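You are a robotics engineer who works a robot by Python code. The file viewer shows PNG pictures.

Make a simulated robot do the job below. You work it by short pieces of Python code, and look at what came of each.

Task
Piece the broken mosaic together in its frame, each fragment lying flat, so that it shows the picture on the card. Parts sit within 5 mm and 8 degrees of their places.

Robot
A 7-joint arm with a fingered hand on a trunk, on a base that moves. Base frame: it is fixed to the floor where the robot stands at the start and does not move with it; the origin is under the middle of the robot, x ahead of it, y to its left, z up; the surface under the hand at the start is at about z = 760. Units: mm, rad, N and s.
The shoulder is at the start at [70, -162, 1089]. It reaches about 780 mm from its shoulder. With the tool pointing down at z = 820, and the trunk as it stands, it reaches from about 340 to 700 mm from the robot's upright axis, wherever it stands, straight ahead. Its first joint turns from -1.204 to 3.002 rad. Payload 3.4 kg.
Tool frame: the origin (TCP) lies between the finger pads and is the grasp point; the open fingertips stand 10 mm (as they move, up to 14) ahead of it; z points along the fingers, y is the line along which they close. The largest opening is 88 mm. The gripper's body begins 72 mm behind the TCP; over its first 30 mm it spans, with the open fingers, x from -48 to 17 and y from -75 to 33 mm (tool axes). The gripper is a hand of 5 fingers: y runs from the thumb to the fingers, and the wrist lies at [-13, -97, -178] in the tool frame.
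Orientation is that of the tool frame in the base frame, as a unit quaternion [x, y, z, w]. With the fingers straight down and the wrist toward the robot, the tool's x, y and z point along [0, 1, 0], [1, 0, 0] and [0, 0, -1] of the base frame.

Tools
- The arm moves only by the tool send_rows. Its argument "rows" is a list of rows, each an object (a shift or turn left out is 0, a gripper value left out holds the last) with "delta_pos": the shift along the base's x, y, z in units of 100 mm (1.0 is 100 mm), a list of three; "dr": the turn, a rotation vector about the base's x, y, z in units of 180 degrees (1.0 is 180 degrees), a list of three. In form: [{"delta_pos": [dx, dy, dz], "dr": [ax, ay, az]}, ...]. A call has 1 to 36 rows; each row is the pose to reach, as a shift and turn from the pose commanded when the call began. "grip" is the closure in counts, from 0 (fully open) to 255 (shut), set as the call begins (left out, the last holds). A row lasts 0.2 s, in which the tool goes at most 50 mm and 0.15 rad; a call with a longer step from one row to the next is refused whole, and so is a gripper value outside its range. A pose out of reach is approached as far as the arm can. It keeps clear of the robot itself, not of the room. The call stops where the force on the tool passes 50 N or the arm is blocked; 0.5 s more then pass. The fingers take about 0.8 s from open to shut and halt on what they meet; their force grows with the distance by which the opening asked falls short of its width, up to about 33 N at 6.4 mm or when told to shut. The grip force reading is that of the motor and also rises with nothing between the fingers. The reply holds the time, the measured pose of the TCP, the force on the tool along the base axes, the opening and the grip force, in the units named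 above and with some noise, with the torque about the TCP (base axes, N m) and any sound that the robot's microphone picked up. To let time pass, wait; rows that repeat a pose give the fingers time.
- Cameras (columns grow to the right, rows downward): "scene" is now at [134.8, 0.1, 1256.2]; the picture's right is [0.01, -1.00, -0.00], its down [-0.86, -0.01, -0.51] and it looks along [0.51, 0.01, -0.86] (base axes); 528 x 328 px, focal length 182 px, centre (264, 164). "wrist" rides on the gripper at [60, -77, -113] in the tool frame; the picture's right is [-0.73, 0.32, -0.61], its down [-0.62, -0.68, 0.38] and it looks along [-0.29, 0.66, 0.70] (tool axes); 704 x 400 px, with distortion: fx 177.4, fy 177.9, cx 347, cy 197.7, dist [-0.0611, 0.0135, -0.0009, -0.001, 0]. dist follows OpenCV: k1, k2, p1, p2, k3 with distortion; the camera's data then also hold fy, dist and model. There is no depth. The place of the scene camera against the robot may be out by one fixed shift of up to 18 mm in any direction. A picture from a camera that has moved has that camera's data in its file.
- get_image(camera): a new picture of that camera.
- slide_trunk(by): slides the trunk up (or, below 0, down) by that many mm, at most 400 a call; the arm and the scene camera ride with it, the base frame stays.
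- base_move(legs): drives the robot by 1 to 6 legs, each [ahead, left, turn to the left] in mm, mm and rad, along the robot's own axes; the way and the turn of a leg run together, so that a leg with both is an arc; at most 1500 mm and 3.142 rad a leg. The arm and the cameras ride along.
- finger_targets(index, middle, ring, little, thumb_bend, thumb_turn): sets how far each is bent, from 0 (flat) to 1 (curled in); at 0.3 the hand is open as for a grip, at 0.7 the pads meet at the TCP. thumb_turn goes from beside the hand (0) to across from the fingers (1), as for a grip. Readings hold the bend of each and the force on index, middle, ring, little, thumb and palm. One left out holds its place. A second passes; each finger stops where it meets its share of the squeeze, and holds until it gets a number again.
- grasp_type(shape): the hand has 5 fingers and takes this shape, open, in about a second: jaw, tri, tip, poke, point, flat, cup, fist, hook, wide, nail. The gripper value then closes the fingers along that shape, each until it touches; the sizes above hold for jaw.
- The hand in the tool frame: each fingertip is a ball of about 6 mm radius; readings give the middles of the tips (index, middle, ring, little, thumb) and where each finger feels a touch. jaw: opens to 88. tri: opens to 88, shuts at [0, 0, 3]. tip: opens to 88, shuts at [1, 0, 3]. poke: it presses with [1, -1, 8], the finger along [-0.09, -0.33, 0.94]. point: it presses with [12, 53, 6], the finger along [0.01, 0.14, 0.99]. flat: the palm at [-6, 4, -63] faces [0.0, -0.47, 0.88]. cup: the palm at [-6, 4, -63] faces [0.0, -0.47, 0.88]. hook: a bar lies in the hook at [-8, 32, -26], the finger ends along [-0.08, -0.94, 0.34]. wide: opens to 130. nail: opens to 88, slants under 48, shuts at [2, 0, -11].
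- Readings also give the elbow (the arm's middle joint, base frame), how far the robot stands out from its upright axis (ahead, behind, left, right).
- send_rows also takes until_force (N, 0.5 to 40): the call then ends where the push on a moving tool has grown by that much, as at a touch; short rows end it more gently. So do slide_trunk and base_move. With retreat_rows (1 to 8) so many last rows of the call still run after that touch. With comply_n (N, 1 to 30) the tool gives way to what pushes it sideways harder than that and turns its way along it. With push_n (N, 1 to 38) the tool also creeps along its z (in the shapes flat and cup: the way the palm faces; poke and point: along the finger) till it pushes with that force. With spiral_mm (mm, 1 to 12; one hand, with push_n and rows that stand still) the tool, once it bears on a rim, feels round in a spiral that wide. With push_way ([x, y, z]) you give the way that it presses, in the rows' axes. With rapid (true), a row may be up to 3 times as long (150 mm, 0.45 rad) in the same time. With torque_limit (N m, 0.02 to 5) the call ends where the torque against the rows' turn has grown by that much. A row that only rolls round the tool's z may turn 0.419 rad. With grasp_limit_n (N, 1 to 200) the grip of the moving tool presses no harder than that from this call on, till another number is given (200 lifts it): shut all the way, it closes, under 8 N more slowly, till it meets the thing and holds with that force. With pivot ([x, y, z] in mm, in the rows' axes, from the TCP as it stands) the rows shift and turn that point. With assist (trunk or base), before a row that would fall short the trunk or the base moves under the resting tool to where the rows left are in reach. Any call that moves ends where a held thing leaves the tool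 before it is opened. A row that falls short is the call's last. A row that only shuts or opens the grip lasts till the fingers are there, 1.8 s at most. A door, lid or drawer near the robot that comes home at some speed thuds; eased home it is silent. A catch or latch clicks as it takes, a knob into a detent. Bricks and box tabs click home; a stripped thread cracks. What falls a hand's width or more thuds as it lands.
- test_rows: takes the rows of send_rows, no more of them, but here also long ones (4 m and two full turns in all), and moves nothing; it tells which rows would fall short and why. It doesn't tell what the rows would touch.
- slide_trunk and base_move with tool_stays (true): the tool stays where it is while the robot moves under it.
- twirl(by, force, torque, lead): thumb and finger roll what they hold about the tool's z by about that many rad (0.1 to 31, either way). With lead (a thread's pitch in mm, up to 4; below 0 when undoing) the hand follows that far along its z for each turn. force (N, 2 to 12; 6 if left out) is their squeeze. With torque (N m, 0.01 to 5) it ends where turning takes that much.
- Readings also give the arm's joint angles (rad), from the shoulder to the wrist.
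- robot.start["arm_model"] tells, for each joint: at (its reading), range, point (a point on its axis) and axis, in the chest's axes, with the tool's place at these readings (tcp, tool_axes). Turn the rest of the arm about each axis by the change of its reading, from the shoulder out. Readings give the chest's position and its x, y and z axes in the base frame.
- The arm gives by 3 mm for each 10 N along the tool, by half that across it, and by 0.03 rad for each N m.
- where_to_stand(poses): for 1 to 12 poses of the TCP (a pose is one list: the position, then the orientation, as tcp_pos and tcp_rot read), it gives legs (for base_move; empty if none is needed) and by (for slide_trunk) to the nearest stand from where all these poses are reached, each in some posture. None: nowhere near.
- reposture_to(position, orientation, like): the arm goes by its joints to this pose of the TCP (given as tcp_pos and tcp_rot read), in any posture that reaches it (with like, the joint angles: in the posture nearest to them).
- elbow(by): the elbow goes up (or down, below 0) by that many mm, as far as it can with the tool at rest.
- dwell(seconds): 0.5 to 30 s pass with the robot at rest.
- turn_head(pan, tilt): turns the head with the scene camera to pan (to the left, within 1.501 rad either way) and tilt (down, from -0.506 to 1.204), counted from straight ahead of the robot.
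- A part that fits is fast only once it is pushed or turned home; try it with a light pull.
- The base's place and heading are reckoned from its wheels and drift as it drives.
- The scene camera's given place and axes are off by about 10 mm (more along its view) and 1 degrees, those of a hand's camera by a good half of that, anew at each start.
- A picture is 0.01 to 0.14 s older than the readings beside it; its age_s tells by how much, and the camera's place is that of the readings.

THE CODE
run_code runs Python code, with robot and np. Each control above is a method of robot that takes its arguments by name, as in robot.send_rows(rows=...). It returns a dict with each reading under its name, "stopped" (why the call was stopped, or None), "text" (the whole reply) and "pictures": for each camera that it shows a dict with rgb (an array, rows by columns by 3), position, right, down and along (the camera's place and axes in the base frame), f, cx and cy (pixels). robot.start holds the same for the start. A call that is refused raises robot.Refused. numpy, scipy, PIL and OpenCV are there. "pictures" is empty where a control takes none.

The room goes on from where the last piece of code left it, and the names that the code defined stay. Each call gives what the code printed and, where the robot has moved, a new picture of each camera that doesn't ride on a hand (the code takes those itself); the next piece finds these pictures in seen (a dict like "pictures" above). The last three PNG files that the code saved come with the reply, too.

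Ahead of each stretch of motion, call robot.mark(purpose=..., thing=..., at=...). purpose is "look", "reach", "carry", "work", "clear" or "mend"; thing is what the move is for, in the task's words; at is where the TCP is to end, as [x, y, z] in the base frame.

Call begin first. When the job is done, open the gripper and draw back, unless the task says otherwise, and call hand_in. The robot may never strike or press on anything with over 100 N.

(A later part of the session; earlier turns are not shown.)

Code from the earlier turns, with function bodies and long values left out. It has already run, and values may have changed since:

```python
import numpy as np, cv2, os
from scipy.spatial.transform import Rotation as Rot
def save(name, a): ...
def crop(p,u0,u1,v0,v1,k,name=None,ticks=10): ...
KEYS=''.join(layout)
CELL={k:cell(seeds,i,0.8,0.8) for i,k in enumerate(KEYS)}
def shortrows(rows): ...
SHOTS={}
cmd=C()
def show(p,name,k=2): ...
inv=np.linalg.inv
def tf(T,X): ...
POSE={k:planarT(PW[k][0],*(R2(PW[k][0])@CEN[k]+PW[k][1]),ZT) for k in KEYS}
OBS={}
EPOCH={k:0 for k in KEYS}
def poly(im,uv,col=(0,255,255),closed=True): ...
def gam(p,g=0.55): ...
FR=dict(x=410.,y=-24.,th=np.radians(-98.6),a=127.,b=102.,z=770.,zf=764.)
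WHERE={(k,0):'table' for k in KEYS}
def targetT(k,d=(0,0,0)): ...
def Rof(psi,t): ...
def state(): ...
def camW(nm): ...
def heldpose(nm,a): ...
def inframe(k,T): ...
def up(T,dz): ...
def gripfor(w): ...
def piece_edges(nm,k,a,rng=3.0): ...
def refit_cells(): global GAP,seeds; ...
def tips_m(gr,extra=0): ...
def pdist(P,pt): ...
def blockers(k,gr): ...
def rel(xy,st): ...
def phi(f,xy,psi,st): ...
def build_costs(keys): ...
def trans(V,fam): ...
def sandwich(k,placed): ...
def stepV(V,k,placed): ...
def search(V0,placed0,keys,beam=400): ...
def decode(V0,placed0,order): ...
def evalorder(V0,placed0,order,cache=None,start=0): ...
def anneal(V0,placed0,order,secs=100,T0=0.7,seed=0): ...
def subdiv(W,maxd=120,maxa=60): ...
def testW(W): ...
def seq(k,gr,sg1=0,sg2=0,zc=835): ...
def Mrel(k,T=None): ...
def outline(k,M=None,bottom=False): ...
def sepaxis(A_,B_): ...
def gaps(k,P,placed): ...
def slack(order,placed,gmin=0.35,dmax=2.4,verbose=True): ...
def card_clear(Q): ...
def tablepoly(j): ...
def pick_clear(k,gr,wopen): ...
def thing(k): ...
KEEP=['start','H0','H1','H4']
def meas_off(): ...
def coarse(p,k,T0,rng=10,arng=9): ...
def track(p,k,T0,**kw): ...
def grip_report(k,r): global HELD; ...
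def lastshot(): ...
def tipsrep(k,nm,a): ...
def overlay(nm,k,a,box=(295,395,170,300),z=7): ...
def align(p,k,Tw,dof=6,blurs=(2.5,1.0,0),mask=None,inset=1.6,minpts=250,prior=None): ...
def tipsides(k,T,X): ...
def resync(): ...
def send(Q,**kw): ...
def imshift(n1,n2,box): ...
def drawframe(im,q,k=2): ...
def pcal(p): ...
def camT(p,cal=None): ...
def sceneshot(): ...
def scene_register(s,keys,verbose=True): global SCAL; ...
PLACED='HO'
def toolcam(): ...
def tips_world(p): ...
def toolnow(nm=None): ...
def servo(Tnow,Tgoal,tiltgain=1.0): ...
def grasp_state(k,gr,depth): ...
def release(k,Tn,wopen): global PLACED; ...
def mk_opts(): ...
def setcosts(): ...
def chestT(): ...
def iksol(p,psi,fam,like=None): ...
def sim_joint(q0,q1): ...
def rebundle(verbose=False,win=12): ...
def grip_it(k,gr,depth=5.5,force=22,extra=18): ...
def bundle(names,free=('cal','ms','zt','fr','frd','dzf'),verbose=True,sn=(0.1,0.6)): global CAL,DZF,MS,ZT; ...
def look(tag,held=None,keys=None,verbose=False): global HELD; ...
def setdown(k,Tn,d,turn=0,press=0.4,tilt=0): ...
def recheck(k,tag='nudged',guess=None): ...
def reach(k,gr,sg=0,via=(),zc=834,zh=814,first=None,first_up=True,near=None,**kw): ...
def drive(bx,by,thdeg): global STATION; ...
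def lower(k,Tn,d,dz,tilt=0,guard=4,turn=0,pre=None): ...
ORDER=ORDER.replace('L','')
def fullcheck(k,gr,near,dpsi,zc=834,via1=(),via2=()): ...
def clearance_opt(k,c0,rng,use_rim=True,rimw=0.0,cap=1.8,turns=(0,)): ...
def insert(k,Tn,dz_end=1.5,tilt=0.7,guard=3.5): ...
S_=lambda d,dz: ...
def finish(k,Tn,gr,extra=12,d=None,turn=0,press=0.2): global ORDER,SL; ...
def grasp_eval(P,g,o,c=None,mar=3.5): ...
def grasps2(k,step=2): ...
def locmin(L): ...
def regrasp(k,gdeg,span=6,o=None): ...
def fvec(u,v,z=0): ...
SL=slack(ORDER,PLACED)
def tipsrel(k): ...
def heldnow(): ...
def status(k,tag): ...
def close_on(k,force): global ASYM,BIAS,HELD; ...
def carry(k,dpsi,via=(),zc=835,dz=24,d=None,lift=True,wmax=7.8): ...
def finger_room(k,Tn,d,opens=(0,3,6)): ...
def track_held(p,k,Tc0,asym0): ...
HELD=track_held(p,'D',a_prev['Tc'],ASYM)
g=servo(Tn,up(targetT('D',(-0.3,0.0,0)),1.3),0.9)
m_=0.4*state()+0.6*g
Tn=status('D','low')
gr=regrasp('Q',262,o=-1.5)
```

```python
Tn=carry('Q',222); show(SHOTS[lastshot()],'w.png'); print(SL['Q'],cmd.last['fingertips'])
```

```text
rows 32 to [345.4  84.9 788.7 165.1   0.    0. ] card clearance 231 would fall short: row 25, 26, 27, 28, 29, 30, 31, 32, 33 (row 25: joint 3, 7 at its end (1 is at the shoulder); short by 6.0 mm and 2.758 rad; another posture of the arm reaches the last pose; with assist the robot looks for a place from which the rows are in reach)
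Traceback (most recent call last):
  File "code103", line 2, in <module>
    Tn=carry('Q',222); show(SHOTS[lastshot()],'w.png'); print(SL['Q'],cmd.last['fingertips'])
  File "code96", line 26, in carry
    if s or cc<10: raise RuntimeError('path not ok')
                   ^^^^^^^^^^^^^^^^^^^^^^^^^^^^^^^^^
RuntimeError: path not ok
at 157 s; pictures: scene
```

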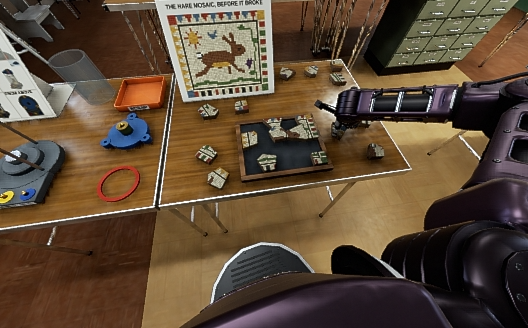

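```python
def torows(Q):
    R0_=Rof(cmd.psi,cmd.t); rows=[]
    for q in Q:
        q=np.r_[q,np.zeros(6-len(q))]; rv=Rot.from_matrix(Rof(q[3],q[4:])@R0_.T).as_rotvec(); want=np.radians(q[3]-cmd.psi); n=np.linalg.norm(rv)
        if n>0.5 and abs(rv[2]-want)>np.pi: rv=rv/n*(n-2*np.pi)
        rows.append({'delta_pos':[float(v) for v in (q[:3]-cmd.p)/100],'dr':[float(v) for v in rv/np.pi]})
    return rows
Tn=carry('Q',222); show(SHOTS[lastshot()],'w.png'); print(SL['Q'],cmd.last['fingertips'])
```

```text
rows 32 to [345.4  84.9 788.7 165.1   0.    0. ] card clearance 231 every row is in reach
t163.5 stop: None tcp [346.8  84.6 811.2] yaw 165.05 tilt [ 0.07 -0.09] | cmd [345.4  84.9 812.7] 165.12 | F [-0.3, -0.4, -1.3] w 28.5 gf 33.0 q [ 1.56  0.51 -1.91  1.61  2.18 -1.42 -1.94]
held ncc 0.98 moved [ 0.3   0.77  4.8  -1.37 -0.13 -0.59] tips side [2.8 3.3 3.2] depth [5.3 5.4 4.3]
    Qover_50 seen HDECM  edges 14 corr [ 0.48 -0.26 -0.06] sd [0.2  0.22 0.18] 
Q d=(-1.03, -1.06) turn 2.92 dz 23.58 tilt [0.3 0. ] gaps(bottom) {'C': 0.25, 'rim_l': -1.16, 'rim_b': -0.7} in tool [-1.9 -0.6 -1.8]
{'d': array([-0.36, -0.67]), 'di': array([-0.73, -0.72]), 'c': np.float64(0.7116083380293741)} [[4.7, 22.0, 3.0], [-7.8, 24.5, 3.0], [-21.5, -3.8, -54.6], [-31.4, -4.1, -58.2], [-2.5, -27.1, 2.0]]
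at 163 s; pictures: scene, w.png
```

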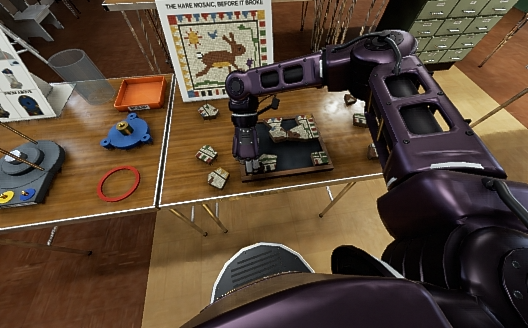

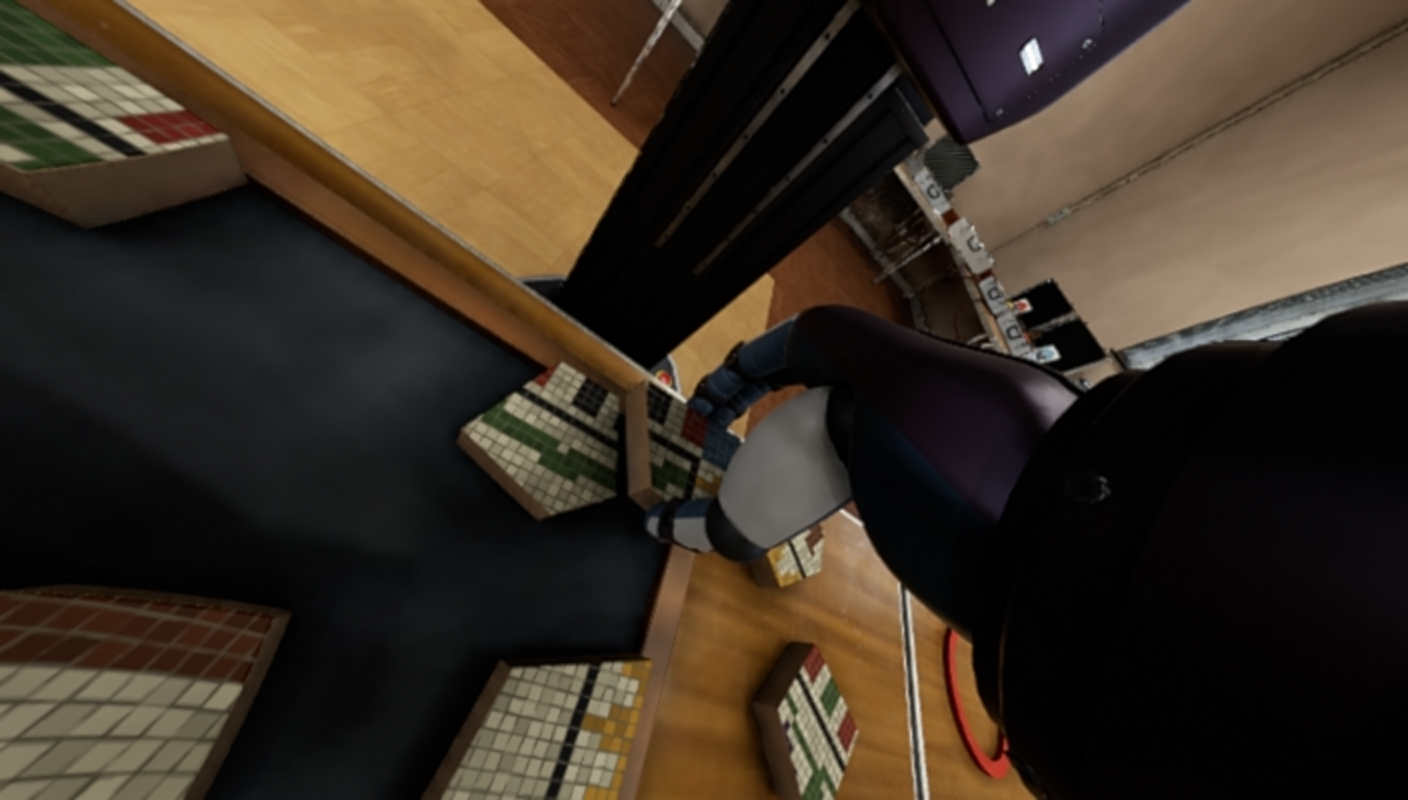

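```python
finger_room('Q',Tn,SL['Q']['d'])
def stage1(k,Tn,dz=8,tilt=0.7,guard=3.5,rng=1.2):
    d2,tn,c2=clearance_opt(k,SL[k]['di'],1.2,True,0.4,turns=(-0.6,-0.3,0,0.3,0.6)); d1,_,c1=clearance_opt(k,d2,rng,False,turns=(tn,),cap=2.0)
    print('entry',d1.round(2),'c%.2f'%c1,'rim stage',d2.round(2),'c%.2f'%c2,'turn',tn)
    S_=lambda d,dz:servo(Tn,up(targetT(k,(*d,tn)),dz),tilt)
    Q=[S_(d1,21.5),S_(d1,19.5),S_(d1,16),S_(d1,dz+2.5),S_(d1,dz)]
    s,t=shortrows(torows(Q)); assert not s,t
    send(np.array(Q),until_force=guard); return status(k,'in')
def stage2(k,Tn,dz=1.2,tilt=0.5,guard=3.5,rimw=0.5):
    d2,tn,c2=clearance_opt(k,SL[k]['di'],1.2,True,rimw,turns=(-0.6,-0.3,0,0.3,0.6)); print('rim stage',d2.round(2),'c%.2f'%c2,'turn',tn)
    S_=lambda dz:servo(Tn,up(targetT(k,(*d2,tn)),dz),tilt)
    Q=[S_(7.5),S_(6),S_(3),S_(dz)]; s,t=shortrows(torows(Q)); assert not s,t
    send(np.array(Q),until_force=guard); return status(k,'low')
Tn=stage1('Q',Tn)
```

```text
tip depth [4.8 4.9 3.8] room [[(29.1, 'C'), (30.7, 'C'), (32.3, 'C')], [(41.0, 'C'), (42.6, 'C'), (44.2, 'C')], [(14.4, 'C'), (15.6, 'C'), (17.3, 'C')]]
entry [-1.78 -1.27] c2.00 rim stage [-0.58 -0.57] c0.62 turn 0
t165.0 stop: None tcp [344.9  84.5 795.3] yaw 162.34 tilt [ 0.16 -0.02] | cmd [345.2  85.7 797.1] 162.2 | F [0.7, -0.2, -1.2] w 28.1 gf 32.8 q [ 1.62  0.48 -2.06  1.59  2.27 -1.3  -1.99]
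held ncc 0.98 moved [-0.03 -0.5  -2.18  0.56 -0.35  0.09] tips side [3.2 3.2 2.3] depth [4.9 5.4 4.6]
    Qin_51 seen HEC  edges 14 corr [-0.5   0.25  1.18] sd [0.2  0.22 0.2 ] 
Q d=(-0.80, -2.08) turn -1.14 dz 7.63 tilt [ 0.1 -0.1] gaps(bottom) {'C': 1.27, 'rim_l': 0.21, 'rim_b': -1.25} in tool [-1.3 -0.3 -1.9]
at 165 s; pictures: scene
```

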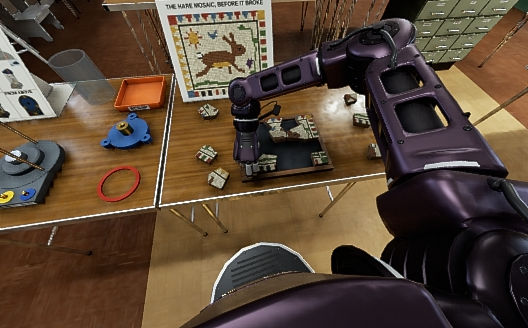

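```python
import inspect,time
Tn=stage2('Q',Tn)
```

```text
rim stage [-0.53 -0.52] c0.57 turn 0
t166.2 stop: None tcp [347.   85.1 790.7] yaw 163.33 tilt [ 0.07 -0.09] | cmd [346.7  85.2 790.7] 163.34 | F [0.1, 0.9, -0.9] w 28.1 gf 32.3 q [ 1.61  0.47 -2.06  1.57  2.26 -1.31 -2.01]
held ncc 0.98 moved [-0.33  0.08  0.02 -0.1  -0.08 -0.12] tips side [3.  3.  2.4] depth [4.8 5.3 4.4]
    Qlow_52 seen HEC  edges 14 corr [-0.08  0.34 -0.02] sd [0.19 0.21 0.19] 
Q d=(-1.02, -0.13) turn -0.13 dz 2.23 tilt [0.2 0.2] gaps(bottom) {'C': 0.96, 'rim_l': 0.34, 'rim_b': 1.19} in tool [-1.4 -0.2 -1.7]
at 166 s; pictures: scene
```

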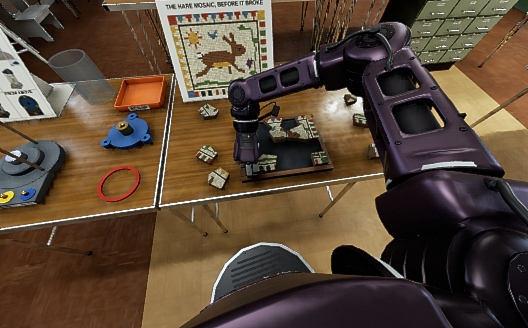

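```python
print(SL['Q'])
nm=finish('Q',Tn,gr,extra=11,press=0.5)
show(nm) if 0 else None
```

```text
{'d': array([-0.36, -0.67]), 'di': array([-0.73, -0.72]), 'c': np.float64(0.7116083380293741)}
t166.9 stop: None tcp [346.1  84.4 789.1] yaw 163.33 tilt [-0.07  0.09] | cmd [346.1  84.6 787.9] 163.47 | F [1.1, 0.4, 1.9] w 28.8 gf 32.8 q [ 1.6   0.47 -2.06  1.57  2.26 -1.3  -2.01]
mean force None
t168.3 stop: None tcp [345.2  84.5 787.4] yaw 163.33 tilt [-0.09 -0.07] | cmd [346.1  84.6 787.9] 163.47 | F [-0.9, 0.9, 1.6] w 62.0 gf 0.1 q [ 1.6   0.47 -2.06  1.57  2.26 -1.3  -2.01]
    Qfree_53 seen HEQC  edges 13 corr [-0.43  0.35 -1.51] sd [0.19 0.21 0.19] 
Q free fit d=(-0.23, 0.95) turn -0.40 dz -0.10 tilt [-0.3  0.1] | flat d=(-0.17, 1.00) turn -0.47 dz 0.00 tilt [0. 0.] gaps {'C': -0.33, 'rim_l': 1.12, 'rim_b': 2.18}
G(0.8,0.4)c0.3 T(0.3,0.6)c0.7 A(0.2,-0.0)c1.1 B(-0.3,-0.0)c1.1 R(-0.1,-1.1)c1.9 J(-0.0,0.2)c0.8 I(0.2,-0.2)c1.2 N(0.3,-1.1)c0.9 E(-0.0,-0.0)c1.1 P(0.3,1.1)c1.2 K(-0.0,-0.0)c0.7 viol 0.07
at 168 s; pictures: scene
```

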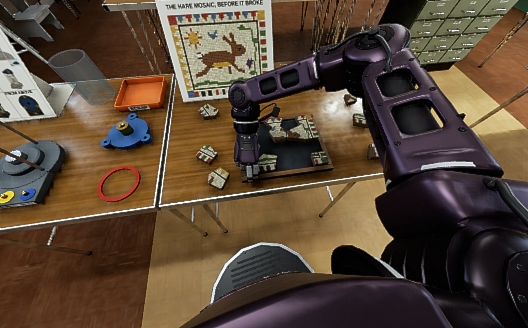

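```python
p=SHOTS[nm]; print(tipsides('Q',POSE['Q'],tips_world(p)))
for k in PLACED: print(k,inframe(k,POSE[k]))
tw=tips_world(p); print(tf(inv(FR),tw).round(1) if isinstance(FR,np.ndarray) and FR.shape==(4,4) else FR)
print({k:(v if not hasattr(v,'shape') or v.size<8 else '..') for k,v in gr.items()})
save('a.png',crop(gam(p,0.6),250,450,130,330,4))
```

```text
(array([20.58, 20.75,  8.97]), array([5.72, 6.89, 6.33]))
H d=(0.23, -0.04) turn 0.42 dz 0.00 tilt [0. 0.]
O d=(0.85, -0.73) turn -0.13 dz 0.00 tilt [0. 0.]
M d=(-0.52, -1.70) turn -0.17 dz 0.00 tilt [0. 0.]
L d=(0.29, -0.18) turn -0.47 dz 0.00 tilt [0. 0.]
S d=(1.36, -0.32) turn -0.10 dz 0.00 tilt [0. 0.]
C d=(-0.51, -0.21) turn 0.66 dz 0.00 tilt [0. 0.]
F d=(-0.15, 1.08) turn -0.04 dz 0.00 tilt [0. 0.]
D d=(0.09, 0.92) turn -0.08 dz 0.00 tilt [0. 0.]
Q d=(-0.17, 1.00) turn -0.47 dz 0.00 tilt [0. 0.]
{'x': np.float64(407.965138473924), 'y': np.float64(-29.131430241749698), 'th': np.float64(-1.726216267637854), 'a': np.float64(125.6801752798535), 'b': np.float64(100.77171089726421), 'z': np.float64(776.6940462737325), 'zf': 770.0}
{'g': np.float64(4.572762640225143), 'o': -1.5, 'an': np.float64(8.067946910638899), 've': np.float64(9.377189481797618), 'w': np.float64(45.545922929791324), 'm': array([-103.72,  -77.52]), 'vertex': np.False_, 'tilt': np.float64(8.000000000000025), 'slope': np.float64(0.27259509572866636), 'dy': np.float64(2.080004353595399), 'cost': np.float64(11.667946910638905), 'bl': frozenset({'G'})}
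at 168 s; pictures: a.png
```

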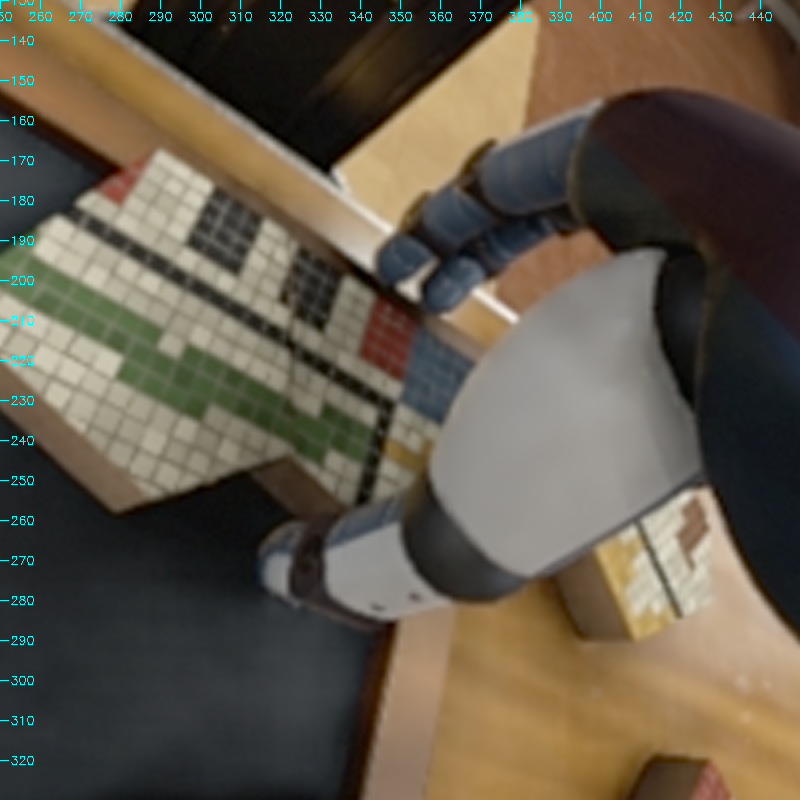

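```python
g=state()+fvec(-0.3,-4.6,1.0)
robot.mark(purpose='work',thing=thing('Q'),at=[float(v) for v in g[:3]])
h=state()+fvec(-0.2,-2.6,1.0)
send(np.array([h,g]),until_force=5)
nm=recheck('Q',guess=targetT('Q',(-0.3,-0.5,0)))
print(tipsides('Q',POSE['Q'],tips_world(SHOTS[nm])))
SL=slack(ORDER,PLACED)
```

```text
t169.0 stop: None tcp [341.8  84.8 788.5] yaw 163.33 tilt [ 0.16 -0.02] | cmd [341.6  85.6 788.9] 163.47 | F [-0.5, -1.1, 0.2] w 58.3 gf 0.1 q [ 1.6   0.48 -2.06  1.6   2.25 -1.29 -2.  ]
    Qnudged_54 seen HGEQC  edges 14 corr [-0.41 -0.01  0.18] sd [0.18 0.2  0.18] 
Q free fit d=(-0.25, 0.73) turn -0.27 dz -0.09 tilt [-0.1  0.2] | flat d=(-0.20, 0.78) turn -0.33 dz 0.00 tilt [0. 0.] gaps {'C': -0.12, 'rim_l': 1.15, 'rim_b': 2.05}
(array([20.79, 18.83,  6.19]), array([4.26, 3.96, 4.6 ]))
G(0.6,0.3)c0.4 T(0.6,0.6)c0.7 A(0.2,-0.0)c1.1 B(-0.3,-0.0)c1.1 R(-0.1,-1.1)c1.9 J(-0.0,0.2)c0.8 I(0.2,-0.2)c1.2 N(0.3,-1.1)c0.9 E(-0.0,-0.0)c1.1 P(-0.1,1.1)c1.3 K(-0.0,-0.0)c0.9 viol 0.00
at 169 s; pictures: scene
```

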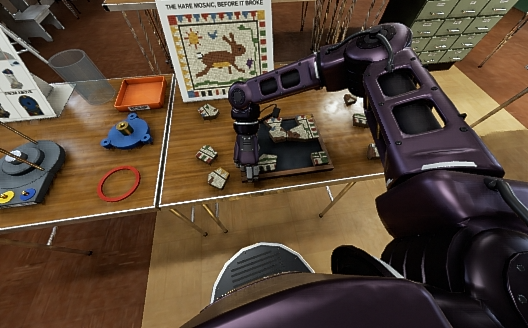

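```python
g=state()+fvec(-0.1,-1.6,0)
robot.mark(purpose='work',thing=thing('Q'),at=[float(v) for v in g[:3]])
send(np.array([g]),until_force=5)
nm=recheck('Q',guess=targetT('Q',(-0.3,-0.5,0)))
print(tipsides('Q',POSE['Q'],tips_world(SHOTS[nm])))
SL=slack(ORDER,PLACED)
```

```text
t169.7 stop: None tcp [340.2  84.9 788.4] yaw 163.33 tilt [0.18 0.14] | cmd [340.   86.  788.9] 163.47 | F [1.1, 0.1, -0.3] w 58.3 gf 0.0 q [ 1.6   0.48 -2.06  1.6   2.25 -1.29 -1.99]
    Qnudged_55 seen HGEQC  edges 14 corr [-0.77  0.33 -0.38] sd [0.18 0.2  0.18] 
Q free fit d=(-0.38, -0.20) turn -0.16 dz -0.08 tilt [-0.2  0.1] | flat d=(-0.33, -0.15) turn -0.24 dz 0.00 tilt [0. 0.] gaps {'C': 0.45, 'rim_l': 1.06, 'rim_b': 1.18}
(array([21.97, 18.16,  5.02]), array([4.79, 4.16, 5.04]))
G(-1.1,-0.3)c0.6 T(0.0,0.6)c1.1 A(0.3,-0.0)c1.1 B(-0.3,-0.0)c1.1 R(-0.1,-1.1)c1.9 J(-0.0,0.2)c0.8 I(-0.1,-0.1)c1.2 N(0.3,-1.1)c0.9 E(-0.0,-0.0)c1.3 P(-1.1,-0.0)c1.2 K(-0.0,-0.0)c1.3 viol 0.00
at 170 s; pictures: scene
```

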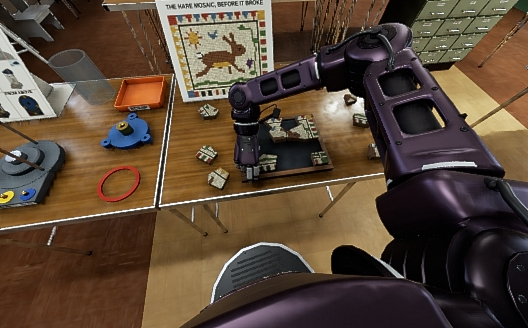

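```python
gr=regrasp('G',186); fullcheck('G',gr,-47,134)
def drawplan(ks,grs,name='plan.png'):
    im=np.full((900,1100,3),30,np.uint8); S=lambda P:np.c_[550+4*P[:,0],450-4*P[:,1]]
    poly(im,S(np.array([[-1,-1],[1,-1],[1,1],[-1,1]])*[FR['a'],FR['b']]),(200,150,80))
    for k in KEYS:
        P=outline(k,Mrel(k)) if k in PLACED else outline(k)
        if k in PLACED: cv2.fillPoly(im,[np.round(S(P)).astype(np.int32)],(90,90,90))
        poly(im,S(P),(255,255,255) if k in PLACED else (80,120,200)); c=S(P.mean(0)[None])[0]; cv2.putText(im,k,(int(c[0])-8,int(c[1])+8),0,0.9,(255,255,0),2)
    for k,a in zip(ks,grs):
        e=np.array([np.cos(a['g']),np.sin(a['g'])]); 
        for s,col in((1,(0,255,0)),(-1,(255,0,0))):
            c=S((a['m']+s*e*(a['w']/2+6))[None])[0]; cv2.circle(im,(int(c[0]),int(c[1])),24,col,2)
    save(name,im)
drawplan('G',[gr])
```

```text
G g185 an5.7 o0 ve8 w56 slope -0.19 P
G -48>86 [348. 188.] [394.  71.] True
at 170 s; pictures: scene, plan.png
```

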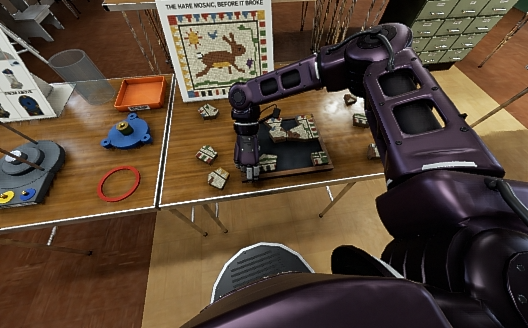

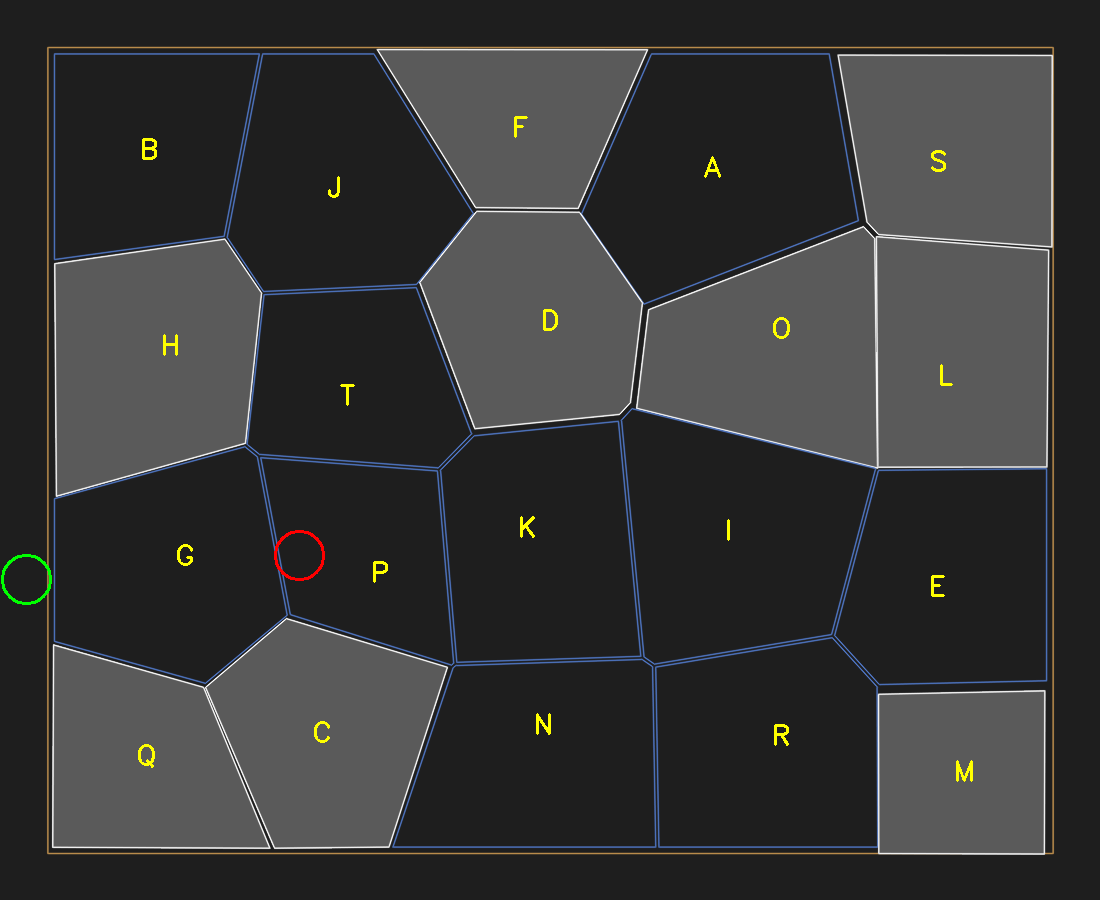

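```python
f=state()+fvec(0.2,2.5,3)
nm,o=reach('G',gr,near=-48,first=tuple(f[:4]))
print(pick_clear('G',gr,gr['w']+18))
show(SHOTS[nm],'a.png')
```

```text
rows 30 card clearance 267 every row is in reach
t176.1 stop: None tcp [348.8 188.2 814.2] yaw -48.31 tilt [-0.21 -0.08] | cmd [348.2 189.6 814. ] -48.25 | F [-0.3, 0.5, -0.5] w 59.4 gf 0.0 q [ 1.91 -0.16 -2.24  1.93  1.47 -1.41  2.87]
    Ghov_56 seen AHGE  edges 9 corr [ 0.53 -0.68  1.09] sd [0.24 0.25 0.25] 
(27.1, 'frame')
at 176 s; pictures: scene, a.png
```

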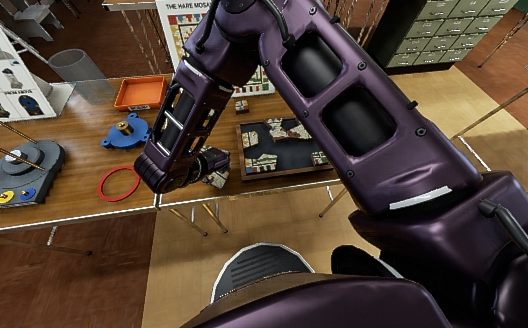

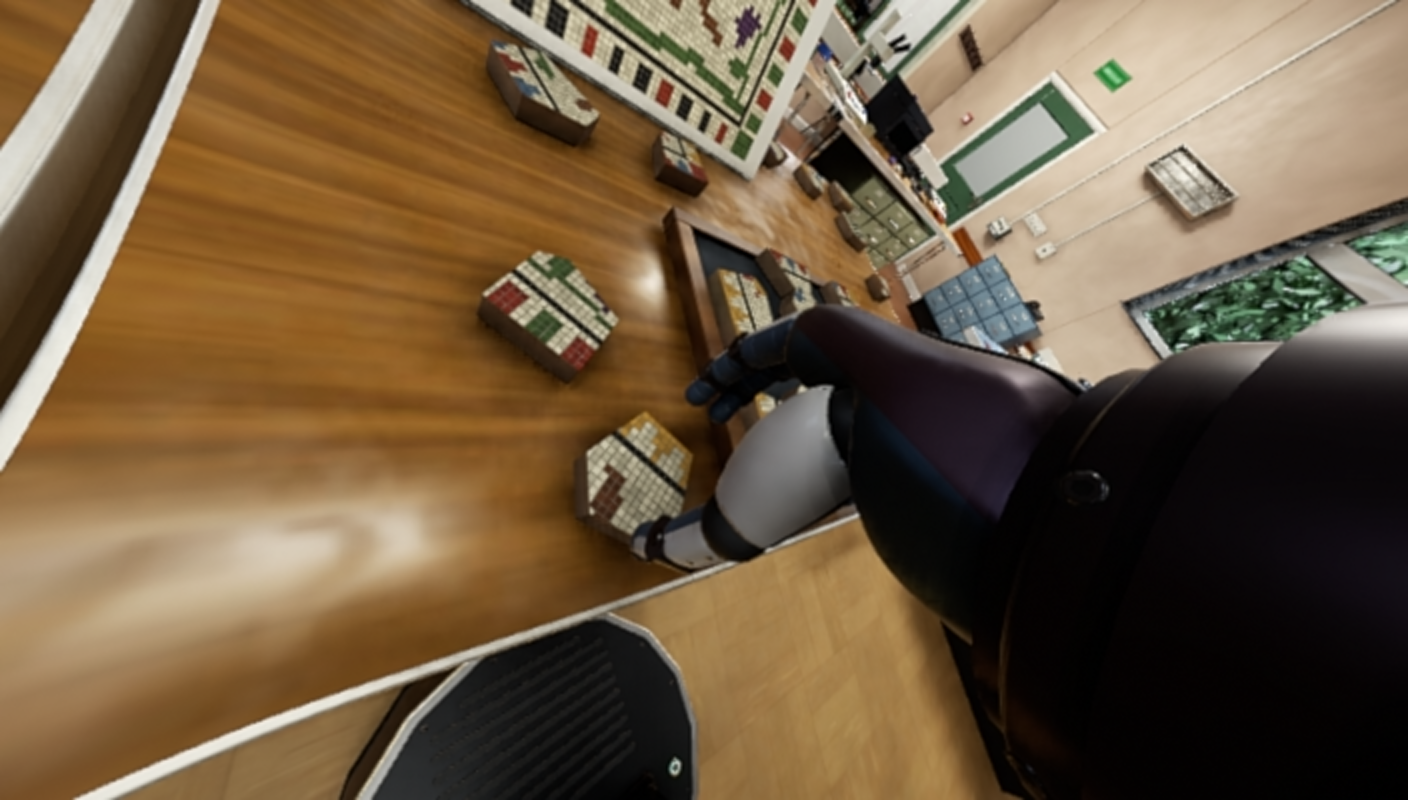

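```python
refit_cells()
gr=regrasp('G',185,span=3,o=1.0)
n2=grip_it('G',gr,depth=4.8,force=200)
```

```text
inset inner/border [0.33 0.41] pts {'B': 46, 'J': 16, 'F': 30, 'A': 200, 'S': 59, 'H': 26, 'T': 81, 'D': 227, 'O': 67, 'L': 164, 'G': 90, 'P': 100, 'K': 16, 'I': 6, 'E': 202, 'Q': 80, 'C': 133, 'N': 56, 'R': 5, 'M': 19} max shift 0.2
G g185 an5.8 o1 ve7 w57 slope -0.19 P
descend by [  1.3   0.  -37.7  -0.1   0.    0. ] finger clearance (27.8, 'frame')
t177.2 stop: None tcp [348.3 189.7 776.9] yaw -48.31 tilt [-0.11 -0.04] | cmd [349.5 189.6 776.3] -48.3 | F [-0.8, -0.4, -0.9] w 77.9 gf 0.1 q [ 1.8  -0.18 -2.29  1.87  1.39 -1.41  2.9 ]
t179.5 stop: None tcp [348.3 189.7 777. ] yaw -48.31 tilt [-0.11 -0.04] | cmd [349.5 189.6 776.3] -48.3 | F [-0.4, -0.6, -0.4] w 39.1 gf 32.5 q [ 1.8  -0.18 -2.29  1.87  1.39 -1.41  2.9 ]
    Ggrip_57 seen BFAHDGE  edges 10 corr [ 0.99  0.3  -0.1 ] sd [0.24 0.23 0.25] DIFFERS ['H [ 0.8  1.6  1.2 -0.9]', 'D [ 0.7  1.4  0.9 -0.2]']
fingers [15.7, 16.6, 0.1, 0.1, 32.1, 0.0] in tool th -85.80 xyz [ 1.33 -0.6  -1.  ] tilt [-0.1 -0. ] side [3.2 2.8 4. ] depth [3.6 3.8 4.2] pushed [ 1.37  0.22 -1.04] bias [ 0.44 -0.04 -0.04 -0.3   0.19 -0.42]
at 180 s; pictures: scene
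```

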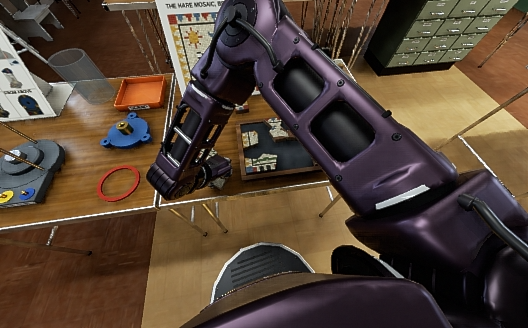

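```python
Tn=carry('G',134)
finger_room('G',Tn,SL['G']['d'])
```

```text
rows 21 to [395.1  72.4 788.3  85.2   0.    0. ] card clearance 260 every row is in reach
t184.3 stop: None tcp [394.5  70.9 811.8] yaw 85.30 tilt [-0.11  0.12] | cmd [395.1  72.4 812.3] 85.22 | F [-0.3, 0.0, -1.9] w 38.4 gf 33.4 q [ 1.75  0.79 -2.18  1.85  2.1  -0.55 -0.85]
held ncc 0.98 moved [ 0.48  0.78 -0.9  -0.39 -0.36 -0.81] tips side [3.1 2.8 3.1] depth [3.6 3.8 2.8]
    Gover_58 seen BFDQC  edges 15 corr [-0.5  -0.23  0.85] sd [0.18 0.19 0.18] 
G d=(-0.21, -1.34) turn -0.43 dz 21.67 tilt [ 0.5 -0.1] gaps(bottom) {'H': 1.53, 'C': -0.34, 'Q': -0.29, 'rim_l': 0.97} in tool [ 1.7 -0.3 -0.3]
tip depth [3.1 3.4 2.3] room [[(9.9, 'Q'), (11.1, 'Q'), (12.9, 'Q')], [(14.2, 'H'), (15.5, 'H'), (17.3, 'H')], [(14.3, 'C'), (14.8, 'C'), (15.8, 'C')]]
at 184 s; pictures: scene
```

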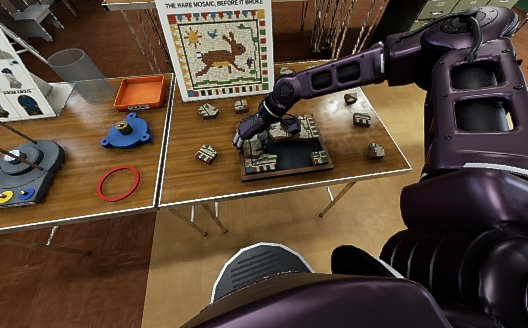

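```python
Tn=stage1('G',Tn)
```

```text
entry [-0.27 -0.14] c0.68 rim stage [-0.27 -0.14] c0.68 turn 0.3
t185.7 stop: None tcp [396.6  72.  798.5] yaw 85.76 tilt [-0.24 -0.34] | cmd [396.3  72.3 798.6] 85.96 | F [-0.4, 0.0, -1.2] w 38.4 gf 32.8 q [ 1.71  0.77 -2.17  1.82  2.1  -0.55 -0.87]
held ncc 0.98 moved [-0.54 -0.26 -6.22  0.17 -0.54  0.04] tips side [3.3 3.5 3.4] depth [3.7 3.9 2.6]
    Gin_59 seen BDQC  edges 14 corr [-1.02  0.58  0.01] sd [0.18 0.2  0.19] DIFFERS ['C [-1.7  0.5 -0.6 -0.5]']
G d=(-0.80, 0.11) turn -3.54 dz 8.36 tilt [-0.1  0.4] gaps(bottom) {'H': -0.98, 'C': 0.1, 'Q': -0.01, 'rim_l': -0.32} in tool [ 2.3 -0.4 -0.3]
at 186 s; pictures: scene
```

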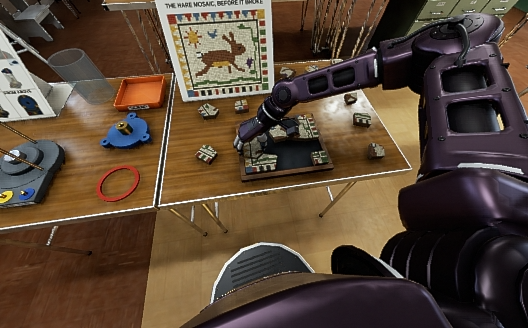

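```python
nm=lastshot(); p=SHOTS[nm]
save('a.png',overlay(nm,'G',HELD,box=(250,410,150,310),z=6))
nm0=KEEP[-1]; print(nm0)
save('b.png',crop(gam(SHOTS[nm0],0.6),250,410,150,310,6))
print(p['read']['fingertips'], SHOTS[nm0]['read']['fingertips'])
for k in PLACED: print(k,inframe(k,POSE[k]))
```

```text
Gover_58
[[6.4, 31.3, 2.7], [-8.7, 29.3, 3.0], [-21.2, -2.8, -55.4], [-31.2, -4.1, -59.2], [2.7, -31.8, 2.1]] [[8.1, 31.0, 2.6], [-6.4, 29.5, 2.8], [-21.1, -4.9, -55.6], [-31.2, -4.1, -59.2], [1.4, -31.5, 2.3]]
H d=(0.25, 0.01) turn 0.40 dz 0.00 tilt [0. 0.]
O d=(0.83, -0.66) turn -0.14 dz 0.00 tilt [0. 0.]
M d=(-0.44, -1.66) turn -0.16 dz 0.00 tilt [0. 0.]
L d=(0.27, -0.15) turn -0.52 dz 0.00 tilt [0. 0.]
S d=(1.36, -0.28) turn -0.10 dz 0.00 tilt [0. 0.]
C d=(-0.36, -0.12) turn 0.49 dz 0.00 tilt [0. 0.]
F d=(-0.10, 1.13) turn -0.07 dz 0.00 tilt [0. 0.]
D d=(0.15, 1.06) turn -0.08 dz 0.00 tilt [0. 0.]
Q d=(-0.48, -0.26) turn -0.27 dz 0.00 tilt [0. 0.]
at 186 s; pictures: a.png, b.png
```

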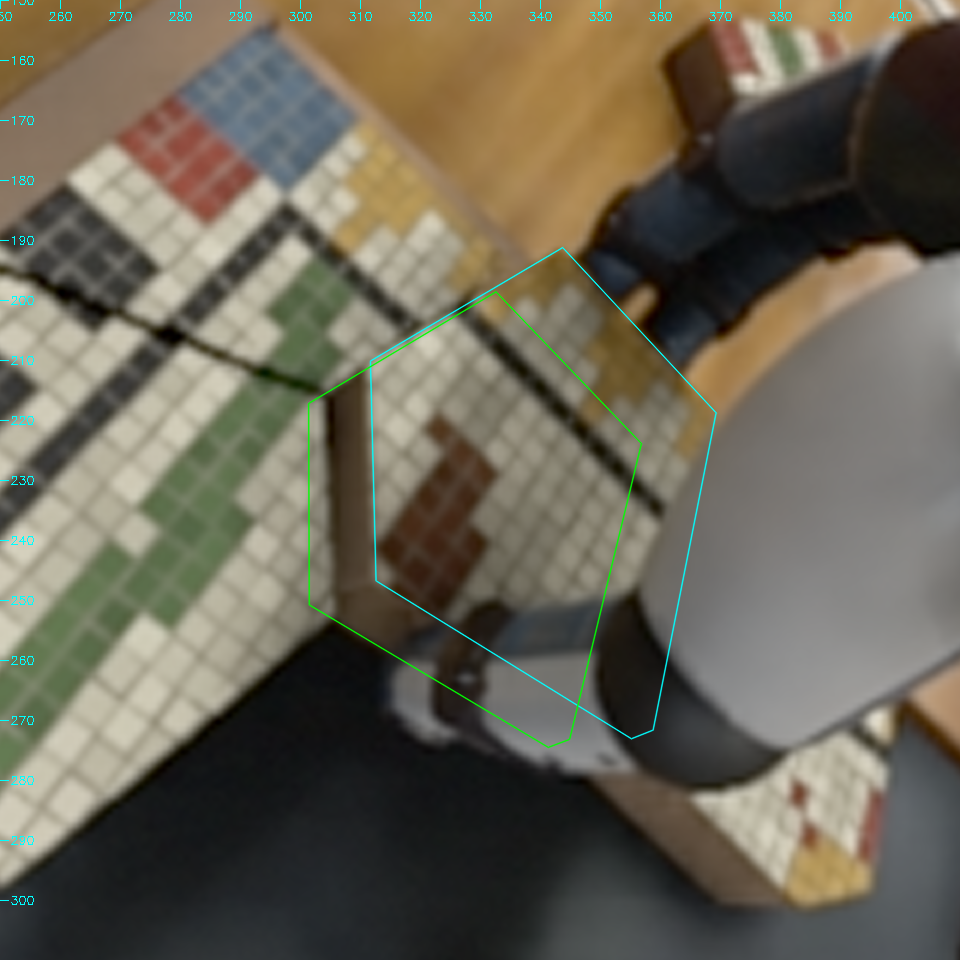

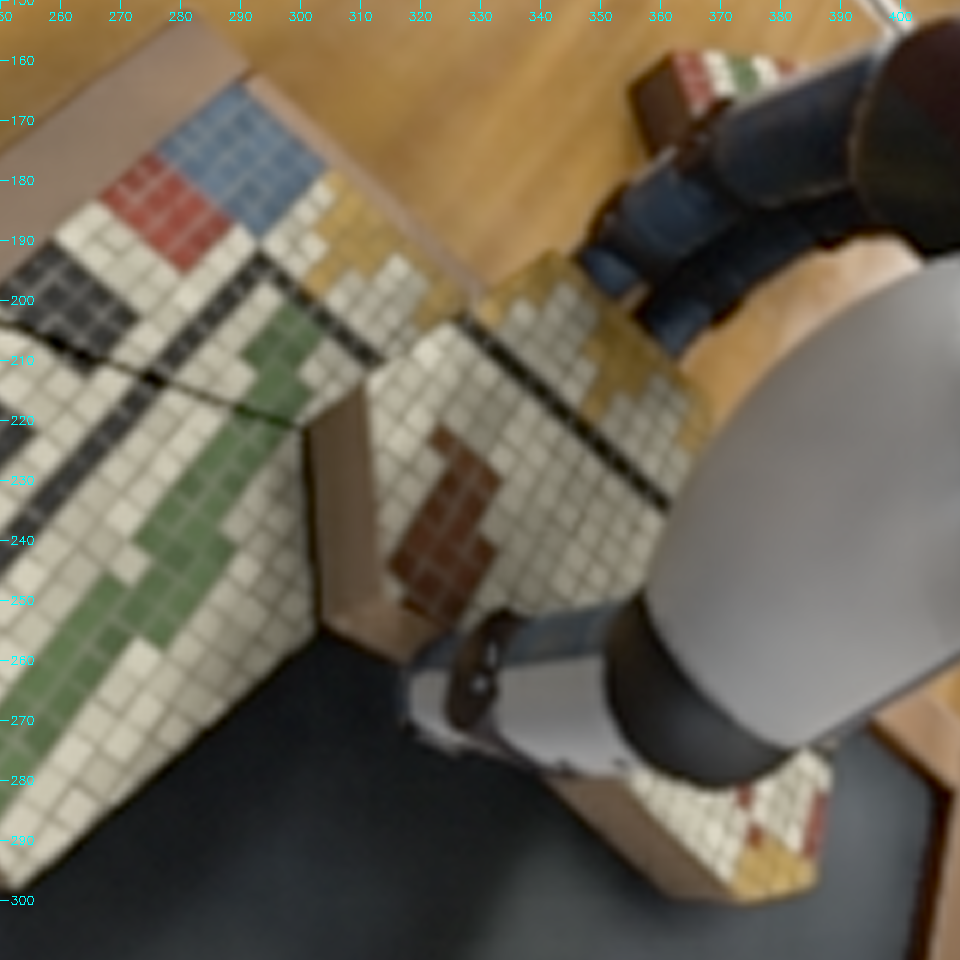

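```python
def newepoch(ks,frm=None):
    for k in ks:
        e=EPOCH[k]; EPOCH[k]+=1; WHERE[(k,EPOCH[k])]='frame'
        if frm and (frm,k,e) in OBS: OBS[(frm,k,e+1)]=OBS.pop((frm,k,e))
newepoch('CQ',lastshot()); rebundle(False)
for k in 'CQ': print(k,inframe(k,POSE[k]))
Tn=heldnow()
g=servo(Tn,up(targetT('G',(0.0,0.0,0.0)),7.5),0.5); print((g-state()).round(2))
robot.mark(purpose='carry',thing=thing('G'),at=[float(v) for v in g[:3]-[0,0,7]])
send(np.array([g]),until_force=4)
Tn=status('G','turned')
for k in 'CQH': print(k,inframe(k,POSE[k]))
print(SHOTS[lastshot()]['read']['fingertips'])
```

```text
C d=(0.16, -0.98) turn -0.52 dz 0.00 tilt [0. 0.]
Q d=(-0.78, -0.53) turn -0.36 dz 0.00 tilt [0. 0.]
[ 0.02 -0.67 -1.12  3.56  0.03 -0.25]
t186.9 stop: None tcp [395.4  71.7 797. ] yaw 89.20 tilt [-0.12 -0.34] | cmd [396.3  71.6 797.5] 89.51 | F [-0.4, 0.3, -0.7] w 37.9 gf 32.5 q [ 1.68  0.77 -2.13  1.79  2.12 -0.6  -0.96]
held ncc 0.98 moved [-0.52 -0.48  5.69 -0.59  1.13 -0.32] tips side [3.2 3.6 2.2] depth [3.3 4.2 2.9]
    Gturned_60 seen BHDQC  edges 16 corr [-0.46 -1.09 -0.21] sd [0.17 0.2  0.19] 
G d=(-0.55, 0.68) turn 3.19 dz 6.22 tilt [-0.3  0.5] gaps(bottom) {'H': -1.21, 'C': 1.76, 'Q': 0.39, 'rim_l': 0.05} in tool [1.1 0.  0. ]
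C d=(0.33, -0.90) turn -0.49 dz 0.00 tilt [0. 0.]
Q d=(-0.53, -0.46) turn -0.34 dz 0.00 tilt [0. 0.]
H d=(0.24, 0.04) turn 0.40 dz 0.00 tilt [0. 0.]
[[6.4, 31.3, 2.7], [-6.4, 30.6, 3.8], [-21.2, -2.8, -55.4], [-31.2, -4.1, -59.2], [-0.3, -30.1, 2.6]]
at 187 s; pictures: scene
```

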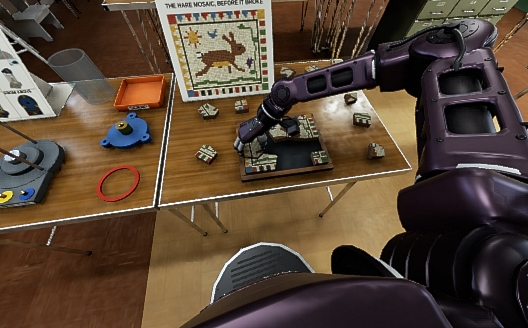

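```python
newepoch('H',lastshot()); rebundle(False)
for i in range(2):
    time.sleep(0.5)
    Tn=status('G','still'); print(SHOTS[lastshot()]['read']['fingertips'])
for k in 'CQH': print(k,inframe(k,POSE[k]))
SL=slack(ORDER,PLACED)
print(clearance_opt('G',np.zeros(2),1.5,True,0.5,turns=(-0.6,-0.3,0,0.3,0.6)))
```

```text
held ncc 0.98 moved [ 0.02  0.04  0.   -0.05  0.03 -0.06] tips side [3.1 3.6 2.2] depth [3.2 4.1 2.8]
    Gstill_61 seen BHDQC  edges 16 corr [-0.3  -1.05 -0.22] sd [0.17 0.2  0.18] DIFFERS ['H [-0.1  0.9 -1.1  1.3]']
G d=(-0.70, 0.78) turn 3.17 dz 6.26 tilt [-0.2  0.5] gaps(bottom) {'H': -0.73, 'C': 1.79, 'Q': 0.41, 'rim_l': -0.11} in tool [1.1 0.1 0.1]
[[6.4, 31.3, 2.7], [-6.4, 30.6, 3.8], [-21.2, -2.8, -55.4], [-31.2, -4.1, -59.2], [-0.3, -30.1, 2.6]]
held ncc 0.98 moved [-0.01 -0.03 -0.02  0.04 -0.02  0.05] tips side [3.2 3.6 2.2] depth [3.3 4.2 2.9]
    Gstill_62 seen BHDQC  edges 16 corr [-0.28 -1.   -0.2 ] sd [0.17 0.19 0.17] DIFFERS ['H [-0.1  0.8 -1.   1.2]']
G d=(-0.68, 0.79) turn 3.15 dz 6.30 tilt [-0.3  0.5] gaps(bottom) {'H': -0.7, 'C': 1.75, 'Q': 0.41, 'rim_l': -0.07} in tool [1.2 0.  0. ]
[[6.4, 31.3, 2.7], [-6.4, 30.6, 3.8], [-21.2, -2.8, -55.4], [-31.2, -4.1, -59.2], [-0.3, -30.1, 2.6]]
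C d=(0.18, -0.81) turn -0.51 dz 0.00 tilt [0. 0.]
Q d=(-0.72, -0.36) turn -0.37 dz 0.00 tilt [0. 0.]
H d=(-0.35, 0.61) turn 0.13 dz 0.00 tilt [0. 0.]
G(-1.1,-0.5)c1.3 T(-0.3,0.6)c1.4 A(0.4,-0.0)c1.1 B(-0.4,0.2)c0.8 R(-0.1,-1.1)c1.9 J(-0.1,0.2)c0.8 I(-0.0,-0.1)c1.3 N(-0.0,-1.1)c0.6 E(-0.0,-0.0)c1.2 P(-1.2,-0.0)c1.4 K(-0.0,-0.0)c1.4 viol 0.00
(array([0.3 , 0.15]), 0, np.float64(1.3330615319970591))
at 187 s; pictures: none, as the robot has not moved
```

```python
S_=lambda tn,dz:servo(Tn,up(targetT('G',(0.1,0.0,tn)),dz),0.5)
Q=np.array([S_(1.7,6.3),S_(0.4,6.0),S_(0.3,3.5),S_(0.3,1.0)])
send(Q,until_force=3.5); Tn=status('G','low'); print(SHOTS[lastshot()]['read']['fingertips'])
```

```text
t188.0 stop: None tcp [395.5  70.2 791.2] yaw 86.68 tilt [ 0.23 -0.12] | cmd [395.4  70.9 792.2] 86.66 | F [-0.6, -0.2, 0.0] w 37.8 gf 32.7 q [ 1.68  0.78 -2.15  1.82  2.08 -0.55 -0.9 ]
held ncc 0.98 moved [-0.62 -0.32  1.27 -0.07  0.35  0.01] tips side [3.2 3.5 2.2] depth [3.2 4.1 3. ]
    Glow_63 seen BHDQC  edges 15 corr [0.07 0.3  0.94] sd [0.16 0.18 0.17] 
G d=(-0.67, 0.30) turn 1.39 dz 1.19 tilt [-0.2  0.5] gaps(bottom) {'H': 0.61, 'C': 1.65, 'Q': 0.61, 'rim_l': 0.46} in tool [ 0.8  0.1 -0. ]
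[[6.4, 31.3, 2.7], [-6.4, 30.6, 3.8], [-21.2, -2.8, -55.4], [-31.2, -4.1, -59.2], [-0.3, -30.1, 2.6]]
at 188 s; pictures: scene
```

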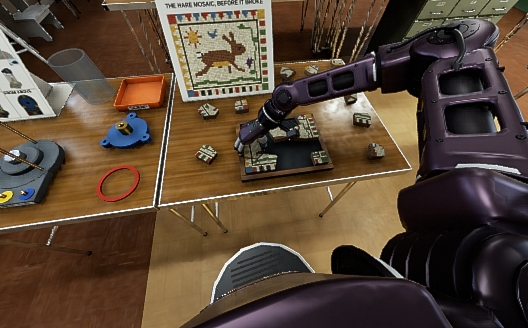

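```python
def setdown(k,Tn,d,turn=0,press=0.4,tilt=0,ease=7):
    g=servo(Tn,up(targetT(k,(*d,turn)),-press),tilt); h=g.copy(); h[2]=min(state()[2],g[2]+press+1.2)
    Q=np.array([h,g,g]); s,t=shortrows(torows(Q)); assert not s,t
    r=send(Q,**(dict(grasp_limit_n=ease) if ease else {})); return targetT(k,(*d,turn))
nm=finish('G',Tn,gr,extra=11,d=(-0.9,-0.4),turn=0.2,press=0.8)
print(tipsides('G',POSE['G'],tips_world(SHOTS[nm])))
for k in 'CQH': print(k,inframe(k,POSE[k]))
```

```text
t189.1 stop: None tcp [395.6  70.5 790.2] yaw 85.41 tilt [0.35 0.1 ] | cmd [394.8  71.2 790.2] 85.47 | F [0.5, -0.7, -1.7] w 48.7 gf 8.4 q [ 1.68  0.78 -2.17  1.82  2.07 -0.52 -0.87]
t190.5 stop: None tcp [393.   70.3 789.1] yaw 85.41 tilt [ 0.34 -0.01] | cmd [394.8  71.2 790.2] 85.47 | F [-0.4, 0.4, 0.3] w 69.2 gf 0.0 q [ 1.68  0.78 -2.17  1.82  2.07 -0.52 -0.87]
    Gfree_64 seen BHDGQC  edges 15 corr [0.36 0.09 0.24] sd [0.16 0.18 0.17] 
G free fit d=(2.04, 0.29) turn -0.02 dz -0.33 tilt [0.3 0.2] | flat d=(2.26, 0.14) turn -0.07 dz 0.00 tilt [0. 0.] gaps {'H': 1.87, 'C': 0.07, 'Q': 1.94, 'rim_l': 3.74}
T(0.6,0.9)c0.7 A(0.4,-0.0)c1.1 B(-0.5,0.3)c0.8 R(-0.1,-1.2)c1.9 J(-0.0,0.4)c0.7 I(0.9,-0.2)c1.3 N(0.4,-1.2)c0.6 E(0.5,-0.0)c0.9 P(1.6,1.3)c0.9 K(1.3,-0.0)c0.4 viol 0.00
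(array([13.76, 15.98, 10.54]), array([5.08, 4.12, 3.54]))
C d=(0.15, -0.81) turn -0.52 dz 0.00 tilt [0. 0.]
Q d=(-0.77, -0.36) turn -0.39 dz 0.00 tilt [0. 0.]
H d=(-0.34, 0.67) turn 0.18 dz 0.00 tilt [0. 0.]
at 190 s; pictures: scene
```

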